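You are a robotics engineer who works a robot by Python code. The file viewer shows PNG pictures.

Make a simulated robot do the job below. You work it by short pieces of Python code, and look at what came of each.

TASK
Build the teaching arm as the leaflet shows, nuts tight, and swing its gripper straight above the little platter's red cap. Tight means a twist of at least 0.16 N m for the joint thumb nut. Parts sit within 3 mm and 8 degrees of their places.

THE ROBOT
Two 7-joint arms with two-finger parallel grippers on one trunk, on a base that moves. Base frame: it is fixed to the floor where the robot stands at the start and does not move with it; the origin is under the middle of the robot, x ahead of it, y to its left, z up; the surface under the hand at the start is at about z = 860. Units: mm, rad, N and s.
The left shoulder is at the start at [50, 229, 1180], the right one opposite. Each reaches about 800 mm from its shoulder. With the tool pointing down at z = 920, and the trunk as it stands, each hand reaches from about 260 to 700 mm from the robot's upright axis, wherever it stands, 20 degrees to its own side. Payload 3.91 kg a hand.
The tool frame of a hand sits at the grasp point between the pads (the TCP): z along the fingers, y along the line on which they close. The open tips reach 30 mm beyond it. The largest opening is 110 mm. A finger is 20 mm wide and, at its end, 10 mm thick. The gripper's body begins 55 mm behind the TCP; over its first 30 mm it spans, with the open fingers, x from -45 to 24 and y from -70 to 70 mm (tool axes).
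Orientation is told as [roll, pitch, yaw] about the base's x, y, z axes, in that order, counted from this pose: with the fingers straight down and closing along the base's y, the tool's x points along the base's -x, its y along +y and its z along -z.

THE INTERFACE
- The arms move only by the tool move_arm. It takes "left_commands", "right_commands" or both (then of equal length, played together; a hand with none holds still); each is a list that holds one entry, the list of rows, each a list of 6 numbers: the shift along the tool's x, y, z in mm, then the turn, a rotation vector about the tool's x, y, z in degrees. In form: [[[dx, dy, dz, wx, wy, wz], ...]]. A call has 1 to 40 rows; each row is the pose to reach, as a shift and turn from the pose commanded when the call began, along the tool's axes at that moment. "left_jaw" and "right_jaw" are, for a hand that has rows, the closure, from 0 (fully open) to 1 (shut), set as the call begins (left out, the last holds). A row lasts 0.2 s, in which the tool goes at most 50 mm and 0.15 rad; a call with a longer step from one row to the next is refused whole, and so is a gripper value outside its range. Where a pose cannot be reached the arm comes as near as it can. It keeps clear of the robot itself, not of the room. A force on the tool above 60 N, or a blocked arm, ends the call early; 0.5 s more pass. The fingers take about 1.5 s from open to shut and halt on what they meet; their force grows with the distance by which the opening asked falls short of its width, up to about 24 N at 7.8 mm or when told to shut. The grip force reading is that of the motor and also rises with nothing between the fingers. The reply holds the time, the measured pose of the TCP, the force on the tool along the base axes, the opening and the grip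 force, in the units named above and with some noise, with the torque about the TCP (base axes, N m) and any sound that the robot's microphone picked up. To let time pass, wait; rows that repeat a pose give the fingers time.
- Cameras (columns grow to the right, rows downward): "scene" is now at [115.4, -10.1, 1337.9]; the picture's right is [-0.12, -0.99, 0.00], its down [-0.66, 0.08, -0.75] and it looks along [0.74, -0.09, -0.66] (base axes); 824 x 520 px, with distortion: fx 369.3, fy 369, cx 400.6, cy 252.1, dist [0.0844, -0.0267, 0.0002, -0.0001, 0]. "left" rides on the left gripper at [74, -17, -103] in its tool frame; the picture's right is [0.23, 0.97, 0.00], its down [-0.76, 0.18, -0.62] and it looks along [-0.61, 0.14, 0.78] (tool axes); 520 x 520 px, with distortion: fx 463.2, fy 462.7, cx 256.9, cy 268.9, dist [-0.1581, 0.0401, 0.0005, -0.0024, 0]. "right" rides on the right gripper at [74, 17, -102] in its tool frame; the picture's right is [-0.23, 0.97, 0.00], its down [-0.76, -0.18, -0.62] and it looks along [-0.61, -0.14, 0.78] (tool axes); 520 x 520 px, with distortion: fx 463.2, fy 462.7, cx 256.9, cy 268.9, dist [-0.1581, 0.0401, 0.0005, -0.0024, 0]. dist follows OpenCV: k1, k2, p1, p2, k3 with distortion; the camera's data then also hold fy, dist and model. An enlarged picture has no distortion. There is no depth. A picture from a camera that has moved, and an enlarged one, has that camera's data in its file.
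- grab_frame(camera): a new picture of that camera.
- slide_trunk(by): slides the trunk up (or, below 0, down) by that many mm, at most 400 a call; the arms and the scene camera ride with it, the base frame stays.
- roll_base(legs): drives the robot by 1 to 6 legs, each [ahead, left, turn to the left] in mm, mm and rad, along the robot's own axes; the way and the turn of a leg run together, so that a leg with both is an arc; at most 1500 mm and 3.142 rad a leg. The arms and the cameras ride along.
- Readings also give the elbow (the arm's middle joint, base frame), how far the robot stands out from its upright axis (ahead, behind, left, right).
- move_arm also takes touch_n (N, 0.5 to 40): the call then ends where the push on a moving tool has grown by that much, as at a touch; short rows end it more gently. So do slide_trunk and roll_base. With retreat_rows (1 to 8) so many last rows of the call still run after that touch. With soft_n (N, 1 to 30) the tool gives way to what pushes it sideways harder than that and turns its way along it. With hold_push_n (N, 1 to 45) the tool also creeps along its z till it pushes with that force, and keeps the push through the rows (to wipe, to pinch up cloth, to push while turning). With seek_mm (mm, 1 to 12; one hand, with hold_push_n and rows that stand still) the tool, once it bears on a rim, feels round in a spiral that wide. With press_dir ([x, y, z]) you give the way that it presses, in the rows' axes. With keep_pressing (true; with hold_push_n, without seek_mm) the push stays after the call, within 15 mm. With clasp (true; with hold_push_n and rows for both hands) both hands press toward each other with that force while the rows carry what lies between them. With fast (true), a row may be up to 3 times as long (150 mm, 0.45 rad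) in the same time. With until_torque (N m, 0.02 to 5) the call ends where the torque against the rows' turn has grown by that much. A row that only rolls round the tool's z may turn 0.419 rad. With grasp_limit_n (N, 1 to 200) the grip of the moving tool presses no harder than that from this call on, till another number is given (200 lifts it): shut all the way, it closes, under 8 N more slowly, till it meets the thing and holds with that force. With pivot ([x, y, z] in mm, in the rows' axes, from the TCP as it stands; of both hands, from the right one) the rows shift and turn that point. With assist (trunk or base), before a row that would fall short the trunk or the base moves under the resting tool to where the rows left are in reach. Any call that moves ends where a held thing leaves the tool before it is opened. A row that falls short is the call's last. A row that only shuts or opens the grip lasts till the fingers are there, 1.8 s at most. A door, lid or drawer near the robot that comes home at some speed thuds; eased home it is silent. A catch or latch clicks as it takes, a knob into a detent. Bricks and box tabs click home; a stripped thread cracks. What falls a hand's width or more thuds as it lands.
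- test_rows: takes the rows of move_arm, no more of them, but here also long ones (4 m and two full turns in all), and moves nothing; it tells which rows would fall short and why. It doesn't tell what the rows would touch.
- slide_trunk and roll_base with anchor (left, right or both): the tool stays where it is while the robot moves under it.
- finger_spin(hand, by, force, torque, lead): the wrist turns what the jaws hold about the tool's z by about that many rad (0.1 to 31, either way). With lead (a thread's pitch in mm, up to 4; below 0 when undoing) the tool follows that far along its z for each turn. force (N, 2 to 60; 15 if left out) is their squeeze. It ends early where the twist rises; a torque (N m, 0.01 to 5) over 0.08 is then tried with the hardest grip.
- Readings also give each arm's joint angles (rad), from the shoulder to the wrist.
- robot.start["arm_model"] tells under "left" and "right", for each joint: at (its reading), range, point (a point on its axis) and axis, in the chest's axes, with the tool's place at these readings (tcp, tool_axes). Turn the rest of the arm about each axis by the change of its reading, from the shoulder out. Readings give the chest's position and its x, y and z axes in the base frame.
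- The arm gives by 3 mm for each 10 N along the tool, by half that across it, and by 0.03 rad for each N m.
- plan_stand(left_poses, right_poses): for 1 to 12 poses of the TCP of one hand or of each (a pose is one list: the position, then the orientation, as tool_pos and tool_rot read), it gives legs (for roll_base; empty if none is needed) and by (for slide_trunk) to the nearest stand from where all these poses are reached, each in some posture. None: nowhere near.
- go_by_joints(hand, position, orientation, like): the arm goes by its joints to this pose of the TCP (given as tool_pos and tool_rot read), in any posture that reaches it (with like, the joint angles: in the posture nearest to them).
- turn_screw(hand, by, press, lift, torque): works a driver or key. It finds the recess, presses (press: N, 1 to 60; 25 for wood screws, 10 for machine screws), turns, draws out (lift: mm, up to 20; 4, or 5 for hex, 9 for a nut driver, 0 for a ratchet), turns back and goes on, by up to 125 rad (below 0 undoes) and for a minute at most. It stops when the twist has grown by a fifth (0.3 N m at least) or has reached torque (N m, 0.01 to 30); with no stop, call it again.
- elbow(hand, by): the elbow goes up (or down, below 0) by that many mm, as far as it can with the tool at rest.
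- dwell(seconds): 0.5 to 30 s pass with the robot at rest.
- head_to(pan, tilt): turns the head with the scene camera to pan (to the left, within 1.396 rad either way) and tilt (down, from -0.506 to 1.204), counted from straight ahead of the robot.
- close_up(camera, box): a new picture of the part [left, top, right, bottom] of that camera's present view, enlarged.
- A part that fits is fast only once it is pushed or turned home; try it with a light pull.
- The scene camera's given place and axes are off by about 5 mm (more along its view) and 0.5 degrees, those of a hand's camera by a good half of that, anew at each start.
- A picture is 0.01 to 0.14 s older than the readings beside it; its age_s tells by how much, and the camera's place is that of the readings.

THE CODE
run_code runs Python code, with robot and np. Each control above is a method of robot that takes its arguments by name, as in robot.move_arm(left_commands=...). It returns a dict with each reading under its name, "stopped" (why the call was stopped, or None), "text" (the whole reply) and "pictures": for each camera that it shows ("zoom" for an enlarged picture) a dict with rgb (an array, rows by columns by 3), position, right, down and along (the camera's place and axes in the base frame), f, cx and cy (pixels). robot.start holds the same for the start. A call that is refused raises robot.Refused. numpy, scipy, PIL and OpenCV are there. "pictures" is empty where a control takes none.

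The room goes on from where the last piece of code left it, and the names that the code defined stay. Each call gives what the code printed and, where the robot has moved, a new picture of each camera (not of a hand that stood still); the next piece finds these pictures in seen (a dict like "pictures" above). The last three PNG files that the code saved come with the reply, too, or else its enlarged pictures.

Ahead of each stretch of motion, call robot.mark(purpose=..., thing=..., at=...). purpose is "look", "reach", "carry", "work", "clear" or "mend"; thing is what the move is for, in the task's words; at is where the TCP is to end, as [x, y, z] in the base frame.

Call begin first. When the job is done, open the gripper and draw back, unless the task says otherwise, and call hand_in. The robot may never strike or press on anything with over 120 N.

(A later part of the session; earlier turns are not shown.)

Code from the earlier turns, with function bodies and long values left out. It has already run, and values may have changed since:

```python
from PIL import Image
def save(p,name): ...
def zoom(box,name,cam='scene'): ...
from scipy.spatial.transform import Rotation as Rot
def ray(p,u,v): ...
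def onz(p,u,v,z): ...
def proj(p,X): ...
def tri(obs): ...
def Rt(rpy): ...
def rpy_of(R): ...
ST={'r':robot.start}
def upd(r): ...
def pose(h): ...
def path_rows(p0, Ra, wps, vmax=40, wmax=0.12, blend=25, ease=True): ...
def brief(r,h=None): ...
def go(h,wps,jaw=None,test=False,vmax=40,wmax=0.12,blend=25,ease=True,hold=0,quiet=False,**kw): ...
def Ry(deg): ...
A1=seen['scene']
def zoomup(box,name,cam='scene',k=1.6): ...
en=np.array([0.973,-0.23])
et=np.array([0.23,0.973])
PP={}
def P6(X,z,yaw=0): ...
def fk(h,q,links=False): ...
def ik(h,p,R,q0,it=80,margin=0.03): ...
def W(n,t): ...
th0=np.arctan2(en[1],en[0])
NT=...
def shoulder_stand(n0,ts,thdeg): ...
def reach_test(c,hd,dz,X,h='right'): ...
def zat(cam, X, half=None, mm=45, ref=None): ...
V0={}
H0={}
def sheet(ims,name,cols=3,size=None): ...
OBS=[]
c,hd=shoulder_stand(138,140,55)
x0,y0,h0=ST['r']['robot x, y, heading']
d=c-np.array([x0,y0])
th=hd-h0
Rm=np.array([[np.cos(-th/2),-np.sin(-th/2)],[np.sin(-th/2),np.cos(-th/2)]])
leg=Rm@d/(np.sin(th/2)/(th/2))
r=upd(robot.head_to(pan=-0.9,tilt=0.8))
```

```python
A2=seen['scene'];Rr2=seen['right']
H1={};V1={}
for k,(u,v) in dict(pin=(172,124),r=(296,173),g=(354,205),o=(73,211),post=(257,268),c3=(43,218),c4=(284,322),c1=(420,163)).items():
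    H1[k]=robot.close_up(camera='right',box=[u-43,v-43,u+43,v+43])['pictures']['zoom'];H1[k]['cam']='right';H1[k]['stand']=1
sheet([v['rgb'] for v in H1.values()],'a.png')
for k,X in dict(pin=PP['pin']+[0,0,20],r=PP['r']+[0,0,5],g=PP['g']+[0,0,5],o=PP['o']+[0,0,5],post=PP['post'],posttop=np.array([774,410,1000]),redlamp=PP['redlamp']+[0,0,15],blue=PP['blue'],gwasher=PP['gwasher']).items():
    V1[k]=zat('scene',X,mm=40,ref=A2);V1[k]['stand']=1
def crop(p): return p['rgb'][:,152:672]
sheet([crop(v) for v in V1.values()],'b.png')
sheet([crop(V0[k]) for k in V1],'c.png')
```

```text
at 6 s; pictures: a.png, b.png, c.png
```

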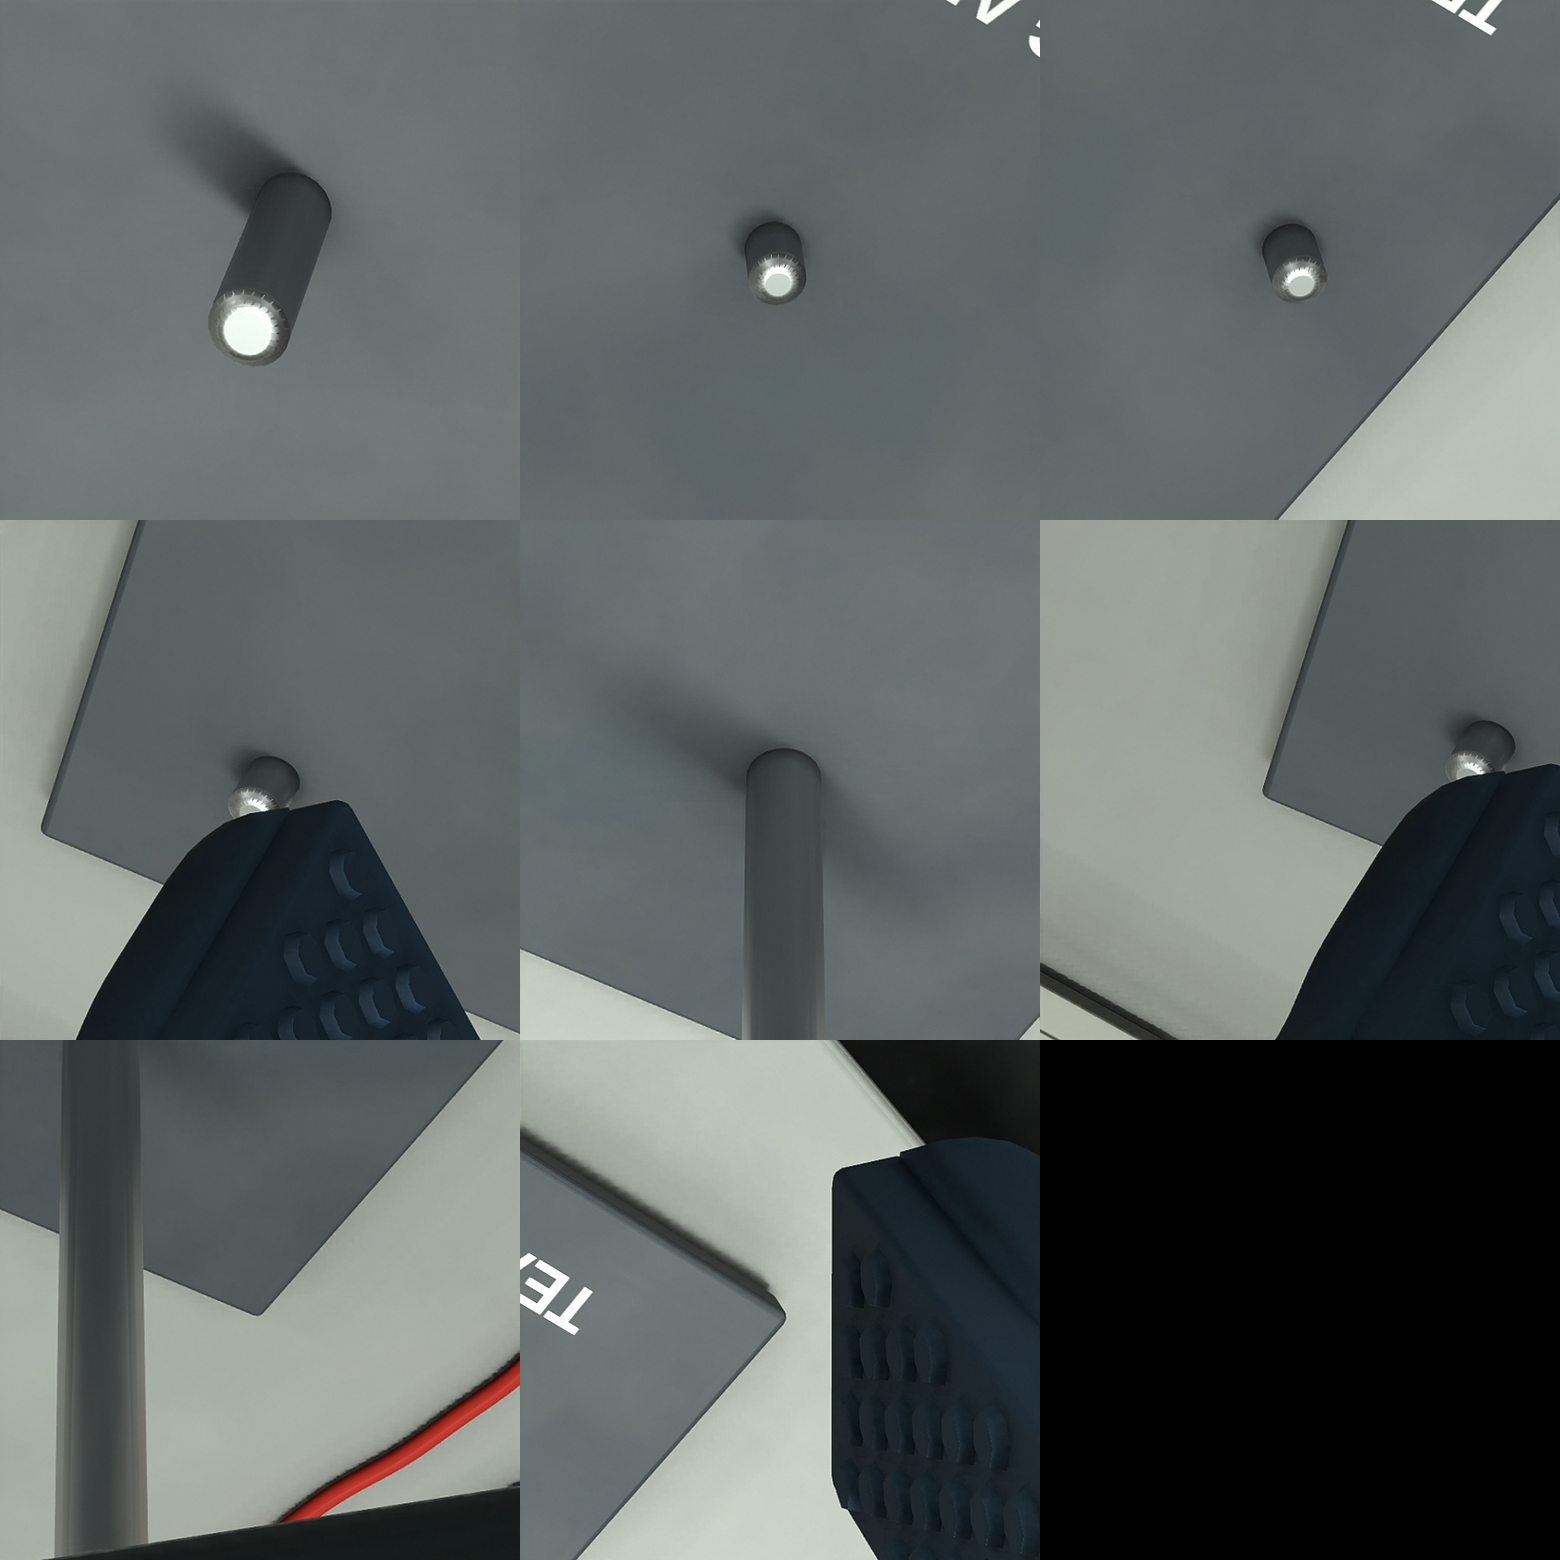

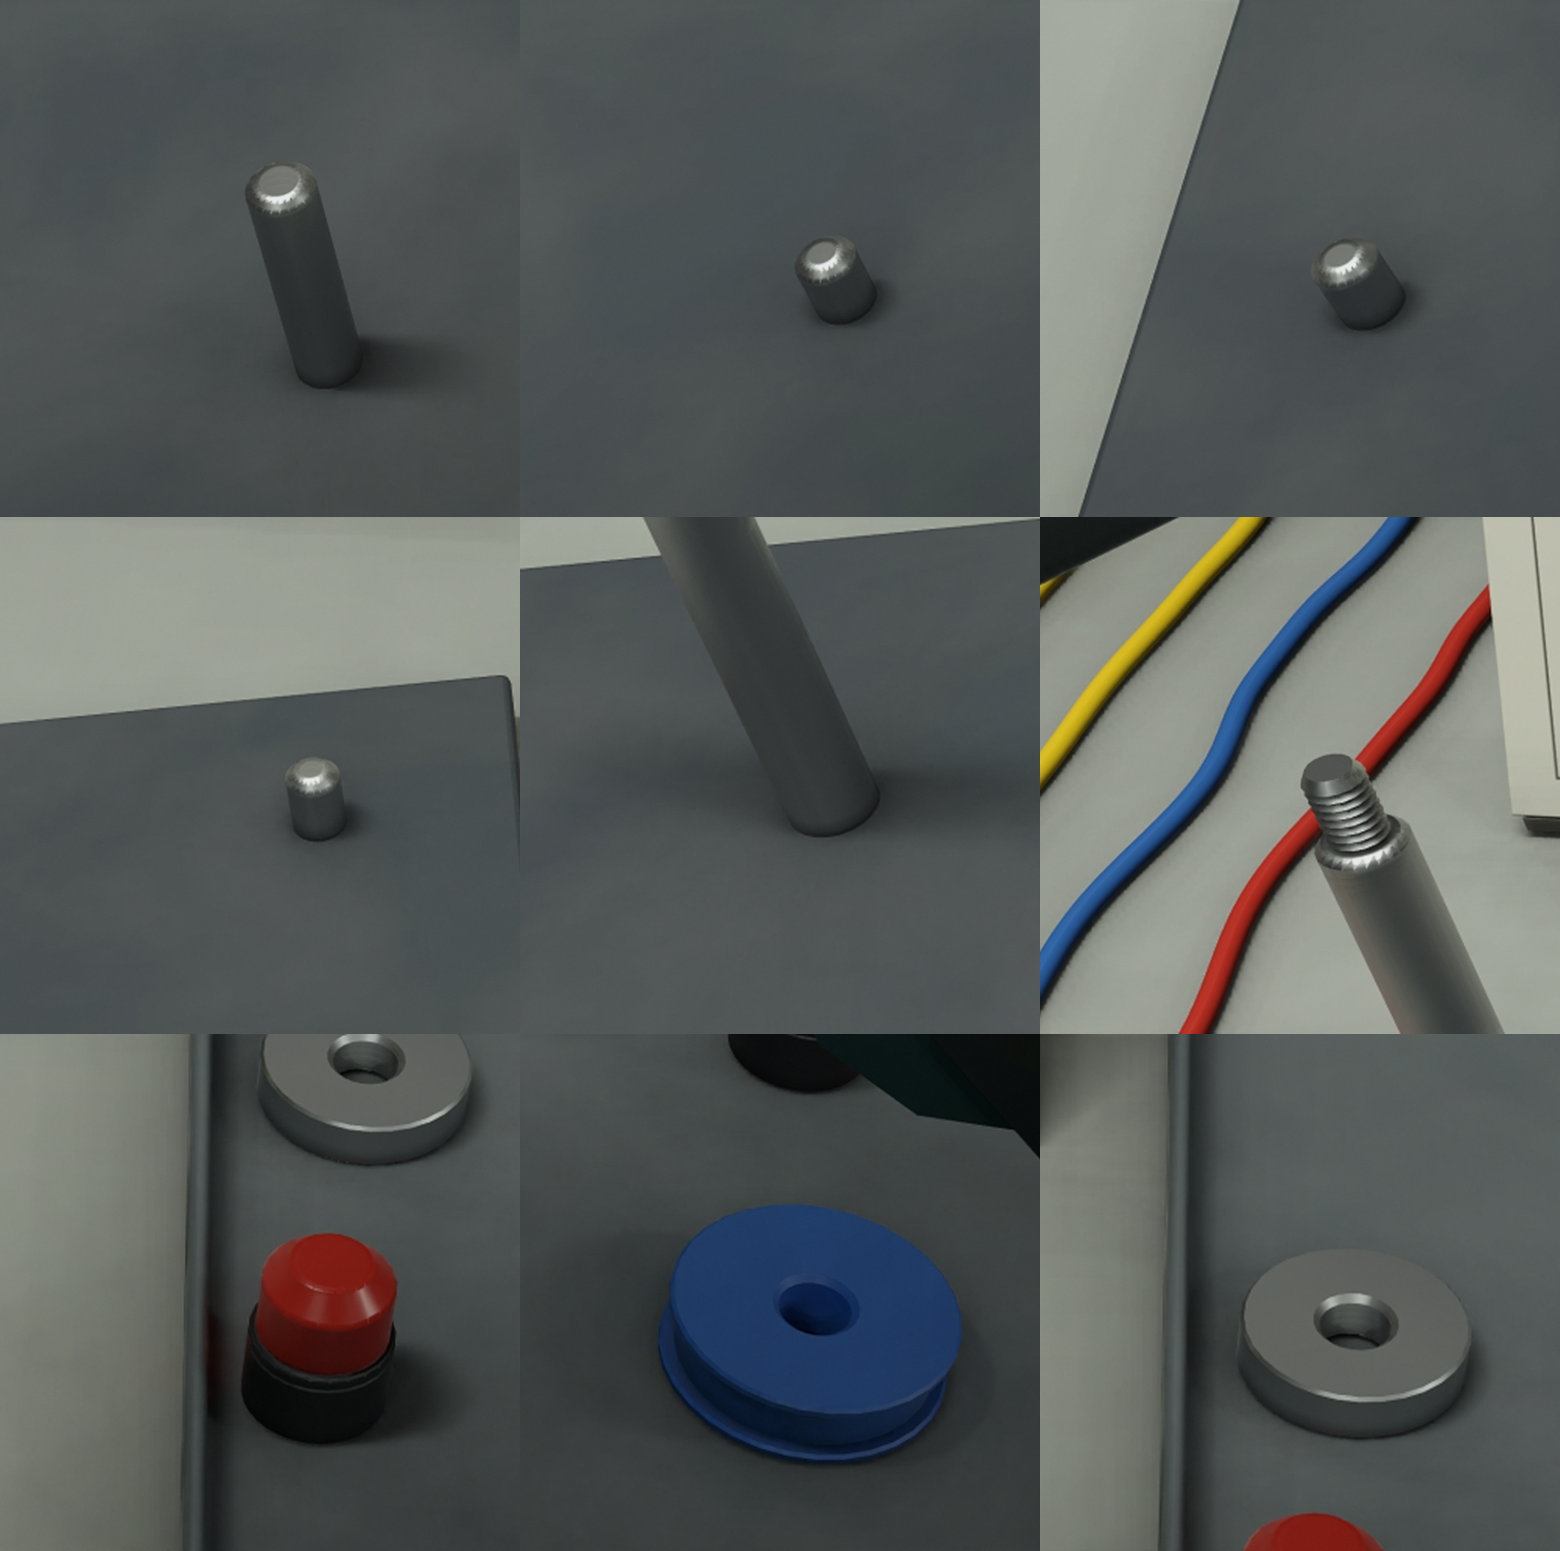

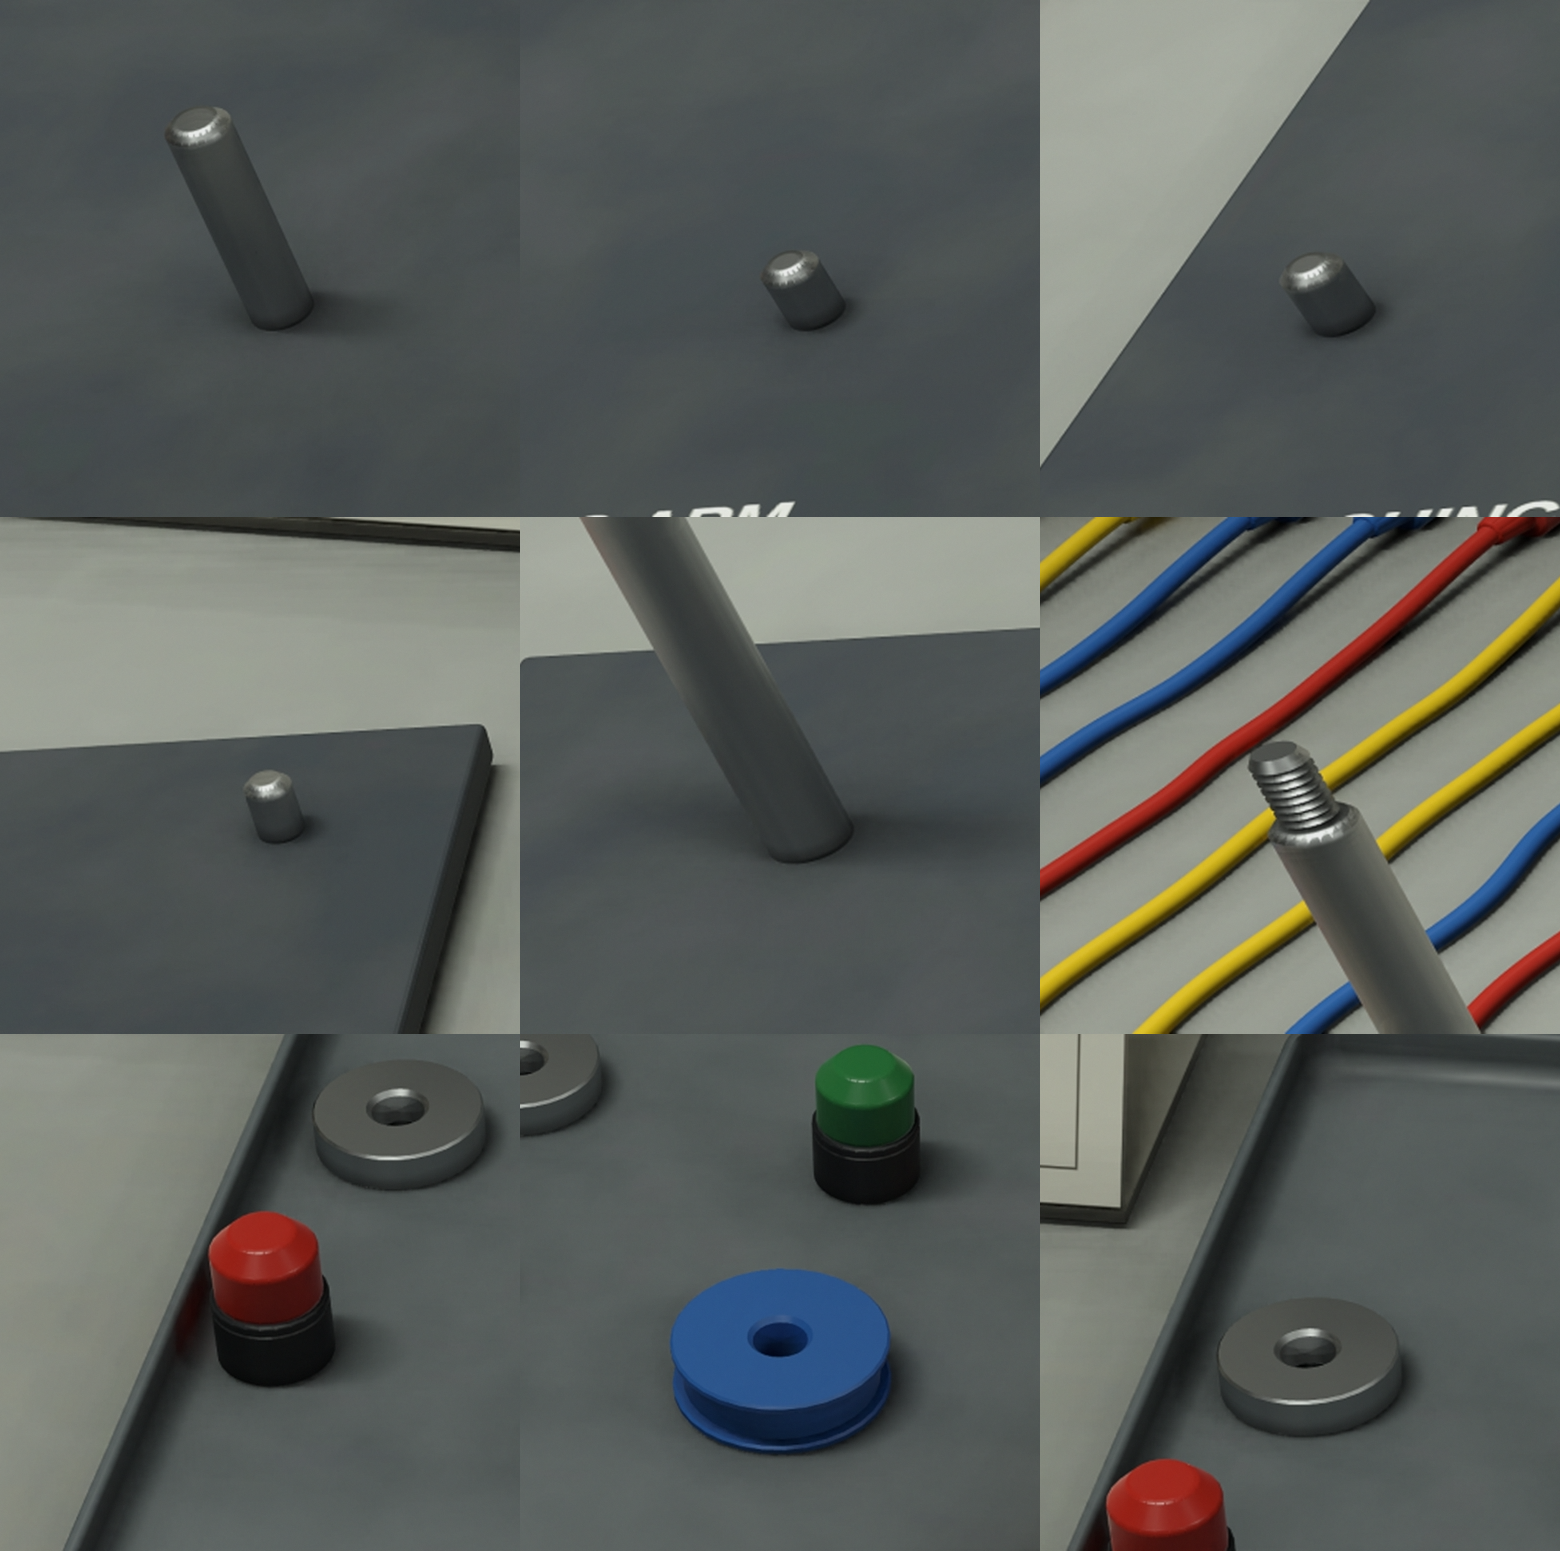

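```python
for k,n,(u,v) in [('pin','pin',(247,331)),('pin','pinb',(294,208)),('r','r',(257,285)),('g','g',(261,286)),('post','postb',(264,255))]: OBS.append((n,H1[k],u,v))
for k,n,(u,v) in [('pin','pin',(279,181)),('pin','pinb',(328,364)),('r','r',(302,252)),('g','g',(298,255)),('o','o',(313,250)),('post','postb',(314,289)),('posttop','post',(290,251)),('redlamp','redlamp',(331,227)),('blue','blue',(296,270)),('gwasher','gwasher',(316,286))]: OBS.append((n,V1[k],u+152,v))
for k,n,(u,v) in [('pin','pin',(197,120)),('pin','pinb',(281,310)),('r','r',(268,261)),('g','g',(267,263)),('o','o',(267,261)),('post','postb',(290,321)),('posttop','post',(236,236)),('redlamp','redlamp',(264,199)),('blue','blue',(260,302)),('gwasher','gwasher',(268,314))]: OBS.append((n,V0[k],u+152,v))
for v in H1.values(): print(v['position'],v['along'])
for v in list(V1.values())[:4]: print(v['position'],v['along'])
sheet([crop(V0[k]) for k in ['m1','platter','oarmA','oarm','yarmA','m2','oarmB','yarmH','bearing']],'a.png')
sheet([crop(V0[k]) for k in ['greenlamp','orlamp','cap','white','nut1','nut2','brass','column','m3']],'b.png')
```

```text
[ 513.8  268.2 1222.5] [ 0.55  0.3  -0.78]
[ 513.8  268.2 1222.5] [ 0.55  0.3  -0.78]
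[ 513.8  268.2 1222.5] [ 0.55  0.3  -0.78]
[ 513.8  268.2 1222.5] [ 0.55  0.3  -0.78]
[ 513.8  268.2 1222.5] [ 0.55  0.3  -0.78]
[ 513.8  268.2 1222.5] [ 0.55  0.3  -0.78]
[ 513.8  268.2 1222.5] [ 0.55  0.3  -0.78]
[ 513.8  268.2 1222.5] [ 0.55  0.3  -0.78]
[ 283.4  194.  1333.3] [ 0.69 -0.11 -0.72]
[ 283.4  194.  1333.3] [ 0.69 -0.11 -0.72]
[ 283.4  194.  1333.3] [ 0.69 -0.11 -0.72]
[ 283.4  194.  1333.3] [ 0.69 -0.11 -0.72]
at 6 s; pictures: a.png, b.png
```

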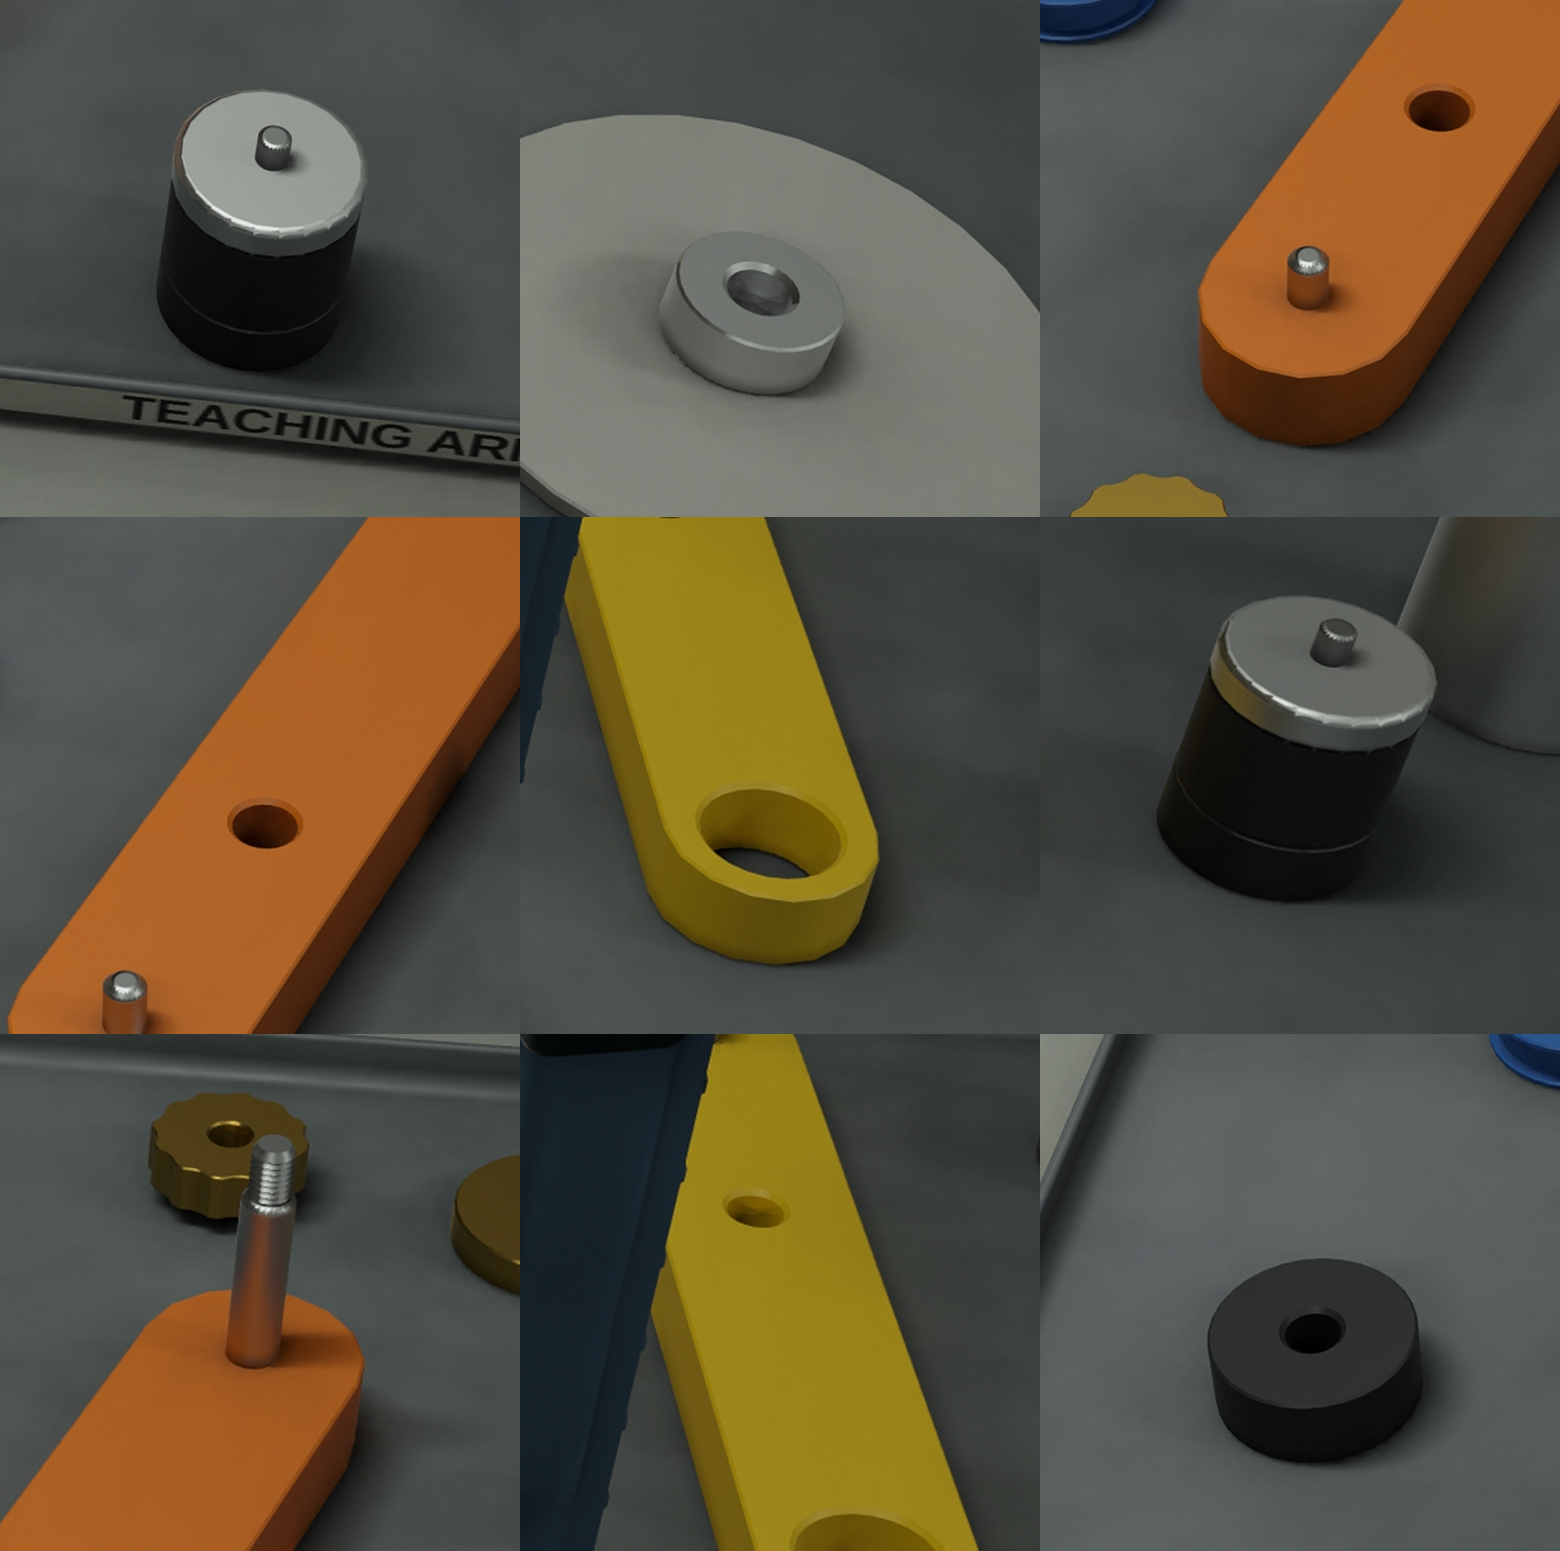

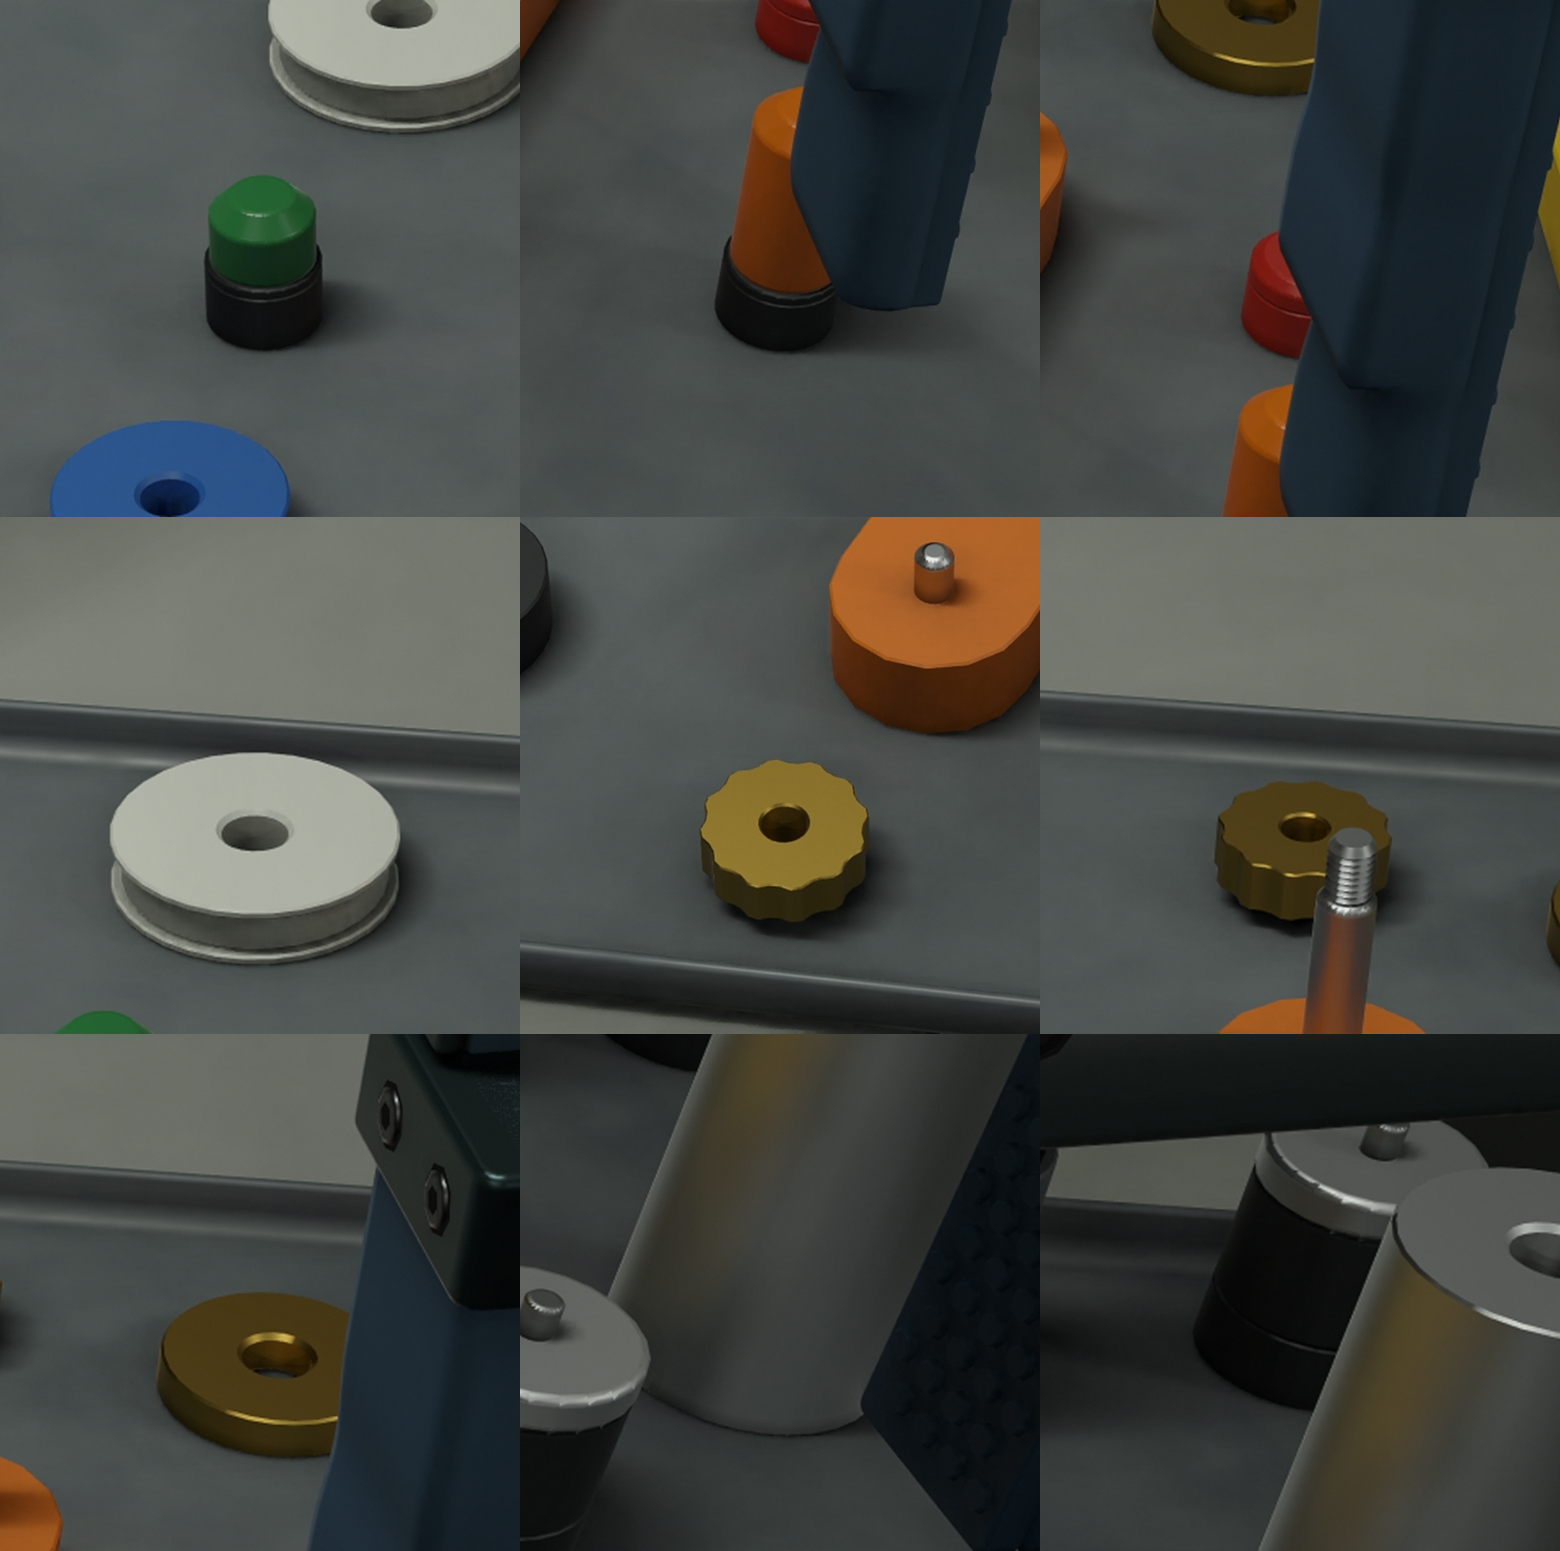

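```python
for k,n,(u,v) in [('m1','m1',(275,135)),('platter','platter',(242,288)),('oarmA','oarmA',(268,254)),('oarm','oarm',(265,306)),('yarmA','yarmA',(251,313)),('m2','m2',(298,111))]: OBS.append((n,V0[k],u+152,v))
EXTRA={n:(V0[k],u+152,v) for k,n,(u,v) in [('oarmB','oarmB',(272,109)),('oarmB','oarmBb',(254,318)),('yarmH','yarmH',(236,174)),('bearing','bearing',(273,296)),('greenlamp','greenlamp',(262,196)),('white','white',(255,313)),('nut1','nut1',(264,305)),('nut2','nut2',(265,309)),('brass','brass',(278,320))]}
from scipy.optimize import least_squares
CAL={'scene':np.zeros(6),'right':np.zeros(6),'left':np.zeros(6)}
ODO={}
def corr(p,cal=None,odo=None,jit=None):
    cal=CAL[p['cam']] if cal is None else cal
    Rc=np.array([p['right'],p['down'],p['along']],float).T
    U,_,Vt=np.linalg.svd(Rc);Rc=U@Vt
    pos=np.array(p['position'],float)+Rc@cal[:3]
    Rc=Rc@Rot.from_rotvec(cal[3:]).as_matrix()
    if jit is not None:
        pos=pos+jit[:3];Rc=Rot.from_rotvec(jit[3:]).as_matrix()@Rc
    odo=ODO.get(p.get('stand')) if odo is None else odo
    if odo is not None:
        Rz=Rot.from_euler('z',odo[2]).as_matrix();pos=Rz@pos+[odo[0],odo[1],0];Rc=Rz@Rc
    q=dict(p);q.update(position=pos,right=Rc[:,0],down=Rc[:,1],along=Rc[:,2]);return q
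def pj(p,X):
    d=np.array(X)-p['position'];z=d@p['along']
    return np.stack([p['cx']+p['f']*(d@p['right'])/z,p['cy']+p['f']*(d@p['down'])/z],-1)
SAMEXY=[('pin','pinb'),('post','postb')];SAMEZ=[('r','g'),('r','o'),('pinb','postb'),('m1','m2')]
PTS={}
def bundle(odo_sig=(2,2,0.003),jit_sig=(0.2,0.001),verbose=True,zprior={},cur=1,extra=None):
    names=sorted({o[0] for o in OBS if sum(1 for x in OBS if x[0]==o[0])>1})
    obs=[o for o in OBS if o[0] in names]
    key=lambda p:(p['cam'],)+tuple(np.round(p['position'],1))
    views=sorted({key(o[1]) for o in obs})
    stands=sorted({o[1]['stand'] for o in obs}-{cur})
    x0=list(CAL['scene'])+list(CAL['right'])+[0]*(3*len(stands))+[0]*(6*len(views))
    for n in names:
        x0+=list(PTS[n] if n in PTS else tri([(o[1],o[2],o[3]) for o in obs if o[0]==n])[0])
    a=12;b=a+3*len(stands);c=b+6*len(views)
    vi=[views.index(key(o[1])) for o in obs];vp={v:o[1] for v,o in zip(vi,obs)}
    def res(x,split=False):
        cal={'scene':x[:6],'right':x[6:12]};od={s:x[a+3*i:a+3*i+3] for i,s in enumerate(stands)};od[cur]=np.zeros(3)
        X={n:x[c+3*i:c+3*i+3] for i,n in enumerate(names)}
        Q={v:corr(p,cal[p['cam']],od[p['stand']],x[b+6*v:b+6*v+6]) for v,p in vp.items()}
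        R=[]
        for (n,p,u,v),w in zip(obs,vi):
            q=Q[w];d=X[n]-q['position'];z=d@q['along']
            R+=[(p['cx']+p['f']*(d@q['right'])/z-u)/1.5,(p['cy']+p['f']*(d@q['down'])/z-v)/1.5]
        if split: return np.array(R).reshape(-1,2)*1.5
        R+=list(x[:6]/[3,3,5,.006,.006,.006])+list(x[6:12]/[2,2,3,.004,.004,.004])
        for s in stands:R+=list(od[s]/odo_sig)
        R+=list(x[b:c]/np.tile([jit_sig[0]]*3+[jit_sig[1]]*3,len(views)))
        for m,n in SAMEXY:
            if m in X and n in X:R+=list((X[m]-X[n])[:2]/0.15)
        for m,n in SAMEZ:
            if m in X and n in X:R+=[(X[m]-X[n])[2]/0.1]
        for n,(z,s) in zprior.items():R+=[(X[n][2]-z)/s]
        if extra is not None:R+=list(extra(cal,X))
        return np.array(R)
    s=least_squares(res,np.array(x0,float),x_scale='jac',loss='soft_l1',f_scale=2)
    x=s.x;cov=np.linalg.inv(s.jac.T@s.jac);sd=np.sqrt(np.diag(cov))
    CAL['scene']=x[:6];CAL['right']=x[6:12]
    for i,st in enumerate(stands):ODO[st]=x[a+3*i:a+3*i+3]
    ODO.pop(cur,None)
    for i,n in enumerate(names):PTS[n]=x[c+3*i:c+3*i+3]
    if verbose:
        print('cost',s.cost,'rms px',np.sqrt((res(x,True)**2).mean()))
        print('scene',x[:3],np.degrees(x[3:6]),sd[:3],np.degrees(sd[3:6]));print('right',x[6:9],np.degrees(x[9:12]),sd[6:9],np.degrees(sd[9:12]))
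        print('odo',{k:(v[:2],np.degrees(v[2])) for k,v in ODO.items()})
        for i,n in enumerate(names):print(n,PTS[n],sd[c+3*i:c+3*i+3])
        for i,v in enumerate(views):print(v,x[b+6*i:b+6*i+3],np.degrees(x[b+6*i+3:b+6*i+6]))
    return s
s=bundle()
```

```text
cost 11.520890942084664 rms px 0.5892849672318832
scene [-7.74 -0.77  0.36] [-0.38  0.03  0.18] [1.56 1.75 1.93] [0.13 0.14 0.13]
right [1.16 0.37 0.58] [-0.39 -0.06  0.11] [1.54 1.66 2.42] [0.17 0.15 0.15]
odo {0: (array([ 1.13, -0.62]), np.float64(-0.02463466958217757))}
blue [676.81 -32.65 880.3 ] [3.07 2.34 3.4 ]
g [653.64 443.14 885.31] [2.81 2.24 3.44]
gwasher [780.08  13.97 876.42] [3.75 2.38 3.52]
m1 [ 473.72 -140.51  913.72] [2.37 2.51 3.42]
m2 [ 612.55 -372.31  913.72] [3.53 3.83 3.42]
o [780.24 229.83 885.33] [3.6  2.05 3.44]
oarm [ 605.76 -103.3   887.73] [3.02 2.51 3.53]
oarmA [555.78 -69.36 898.81] [2.66 2.34 3.43]
pin [654.78 277.44 916.47] [2.74 1.79 3.28]
pinb [654.72 277.54 874.94] [2.75 1.79 3.49]
platter [ 494.49 -316.02  885.21] [2.98 3.45 3.92]
post [ 757.59  405.71 1010.24] [3.42 2.31 2.92]
postb [757.58 405.74 874.96] [3.42 2.3  3.49]
r [652.43 382.77 885.31] [2.77 2.02 3.44]
redlamp [716.73  38.95 895.01] [3.28 2.21 3.39]
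yarmA [ 613.19 -296.49  883.95] [3.78 3.56 3.96]
('right', np.float64(301.9), np.float64(-164.5), np.float64(1222.0)) [ 0.04 -0.02  0.01] [-0.02 -0.02 -0.  ]
('right', np.float64(513.8), np.float64(268.2), np.float64(1222.5)) [-0.04 -0.   -0.01] [ 0.01  0.01 -0.01]
('scene', np.float64(115.4), np.float64(-10.1), np.float64(1339.8)) [-0.03  0.01  0.03] [-0.01  0.02 -0.01]
('scene', np.float64(283.4), np.float64(194.0), np.float64(1333.3)) [ 0.03  0.01 -0.03] [ 0.02 -0.01  0.  ]
at 6 s; pictures: none, as the robot has not moved
```

```python
STAND=1
def C(p): return corr(p)
ZT=866.5
for n,z in dict(oarmB=930,oarmBb=887.7,yarmH=884,bearing=ZT+16,greenlamp=895,white=880.3,nut1=ZT+14,nut2=ZT+14,brass=876).items():
    p,u,v=EXTRA[n];PTS[n]=onz(C(p),u,v,z);print(n,PTS[n])
A1c=dict(A1,cam='scene',stand=0);A2c=dict(A2,cam='scene',stand=1)
for nm,a,b in [('leaf bl',(160,183),(219,196)),('leaf br',(340,196),(434,206))]:
    print(nm,tri([(C(A1c),*a),(C(A2c),*b)]))
print('leaf tr',onz(C(A1c),343,48,1050),onz(C(A1c),343,48,1100))
FING=[]  # finger pictures for calibration
def fingerpics():
    r=ST['r'];p=robot.grab_frame(camera='right')['pictures']['right']
    p0,Ra=pose('right');out=[]
    for sgn in(-1,1):
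        X=p0+Ra@np.array([0,sgn*r['right_width']/2,22])
        z=zat('right',X,half=55,ref=p);z['stand']=STAND;z['tool']=(p0,Ra,r['right_width']);out.append(z)
    return out
FING.append(fingerpics())
def jaw(w): return float(np.clip(1-w/110,0,1))
tgt=np.array([PTS['redlamp'][0],PTS['redlamp'][1],950])
go('right',[(tgt+[0,0,50],Ry(-95)),(tgt,Ry(-103))],test=True,wmax=0.14)
robot.mark(purpose='reach',thing='red lamp',at=[float(tgt[0]),float(tgt[1]),900])
r=go('right',[(tgt+[-5,15,45],Ry(-90)),(tgt,Ry(-103))],jaw=jaw(44),wmax=0.135,blend=40)
print(r['right_joint angles'],r['right_elbow'])
```

```text
oarmB [ 720.28 -178.38  930.  ]
oarmBb [ 714.27 -177.53  887.7 ]
yarmH [ 713.3  -312.06  884.  ]
bearing [577.77  27.42 882.5 ]
greenlamp [743.49 -55.61 895.  ]
white [825.59 -91.88 880.3 ]
nut1 [505.54 -33.81 880.5 ]
nut2 [ 797.69 -192.07  880.5 ]
brass [ 769.3  -253.69  876.  ]
leaf bl (array([938.07, 459.39, 871.21]), [2.71, 2.71])
leaf br (array([820.24,  48.36, 885.02]), [1.2, 1.2])
leaf tr [1335.64   18.37 1050.  ] [1125.84   14.66 1100.  ]
21 every row is in reach
right pos [716.7, 40.0, 950.0] rot [-0.004, 0.001, -1.799] F [-0.7, 0.2, 0.5] T [0.03, 0.01, 0.0] w 43.9 g 0.1
[1.347, 1.772, -1.527, 2.056, -1.609, 1.395, -0.316] [548.5, -202.3, 1194.3]
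at 11 s; pictures: scene, right, 152_zoom.png, 153_zoom.png
```

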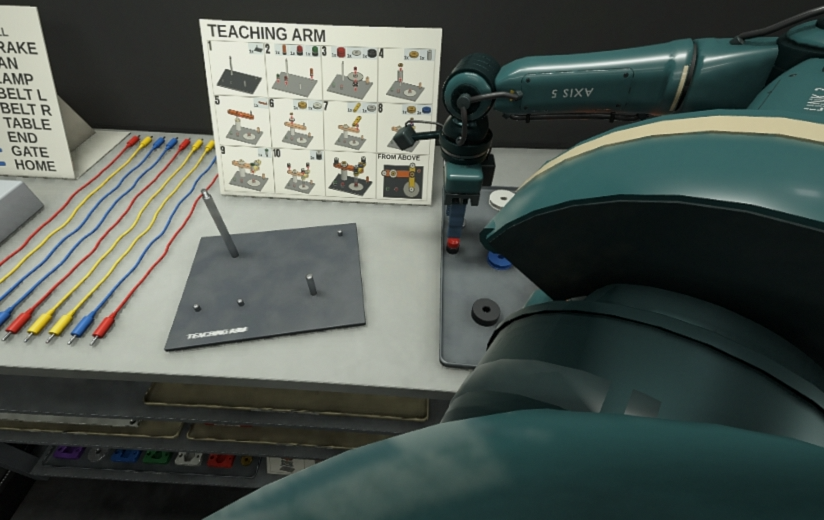

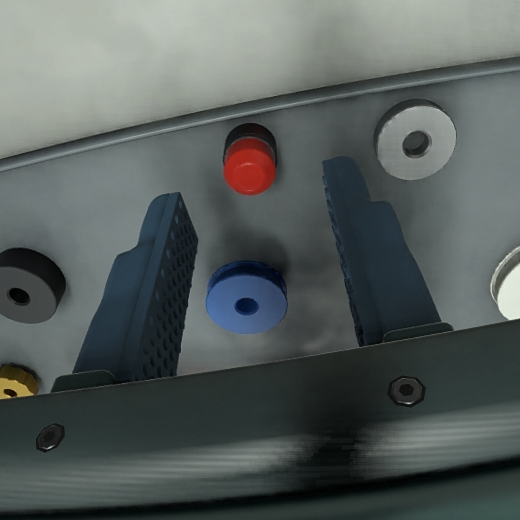

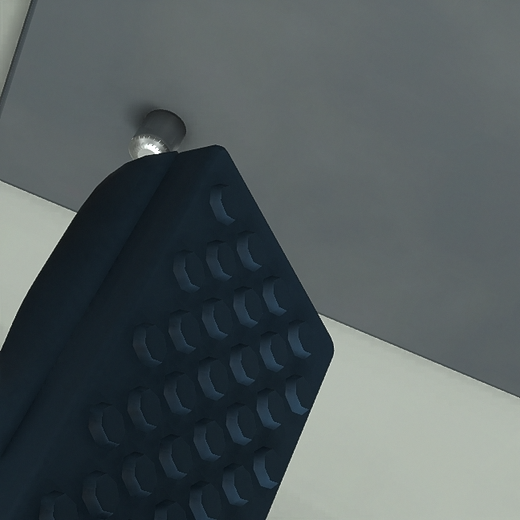

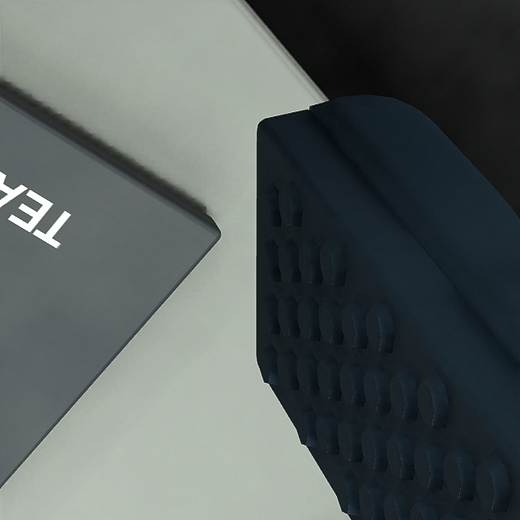

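```python
def hz(X,mm=25,cam='right',ref=None):
    z=zat(cam,X,mm=mm,ref=ref);z['stand']=STAND
    if cam=='right': z['tool']=pose('right')+(ST['r']['right_width'],)
    return z
ref=seen['right']
H2={k:hz(PTS[k]-[0,0,5],ref=ref) for k in ['redlamp','blue','gwasher','bearing']}
FING.append(fingerpics())
sheet([v['rgb'] for v in H2.values()]+[v['rgb'] for v in FING[1]],'a.png')
for k,v in H2.items(): print(k,pj(C(v),PTS[k]))
```

```text
redlamp [247.73 269.76]
blue [249.79 273.52]
gwasher [256.9  267.82]
bearing [172.66 276.46]
at 11 s; pictures: a.png
```

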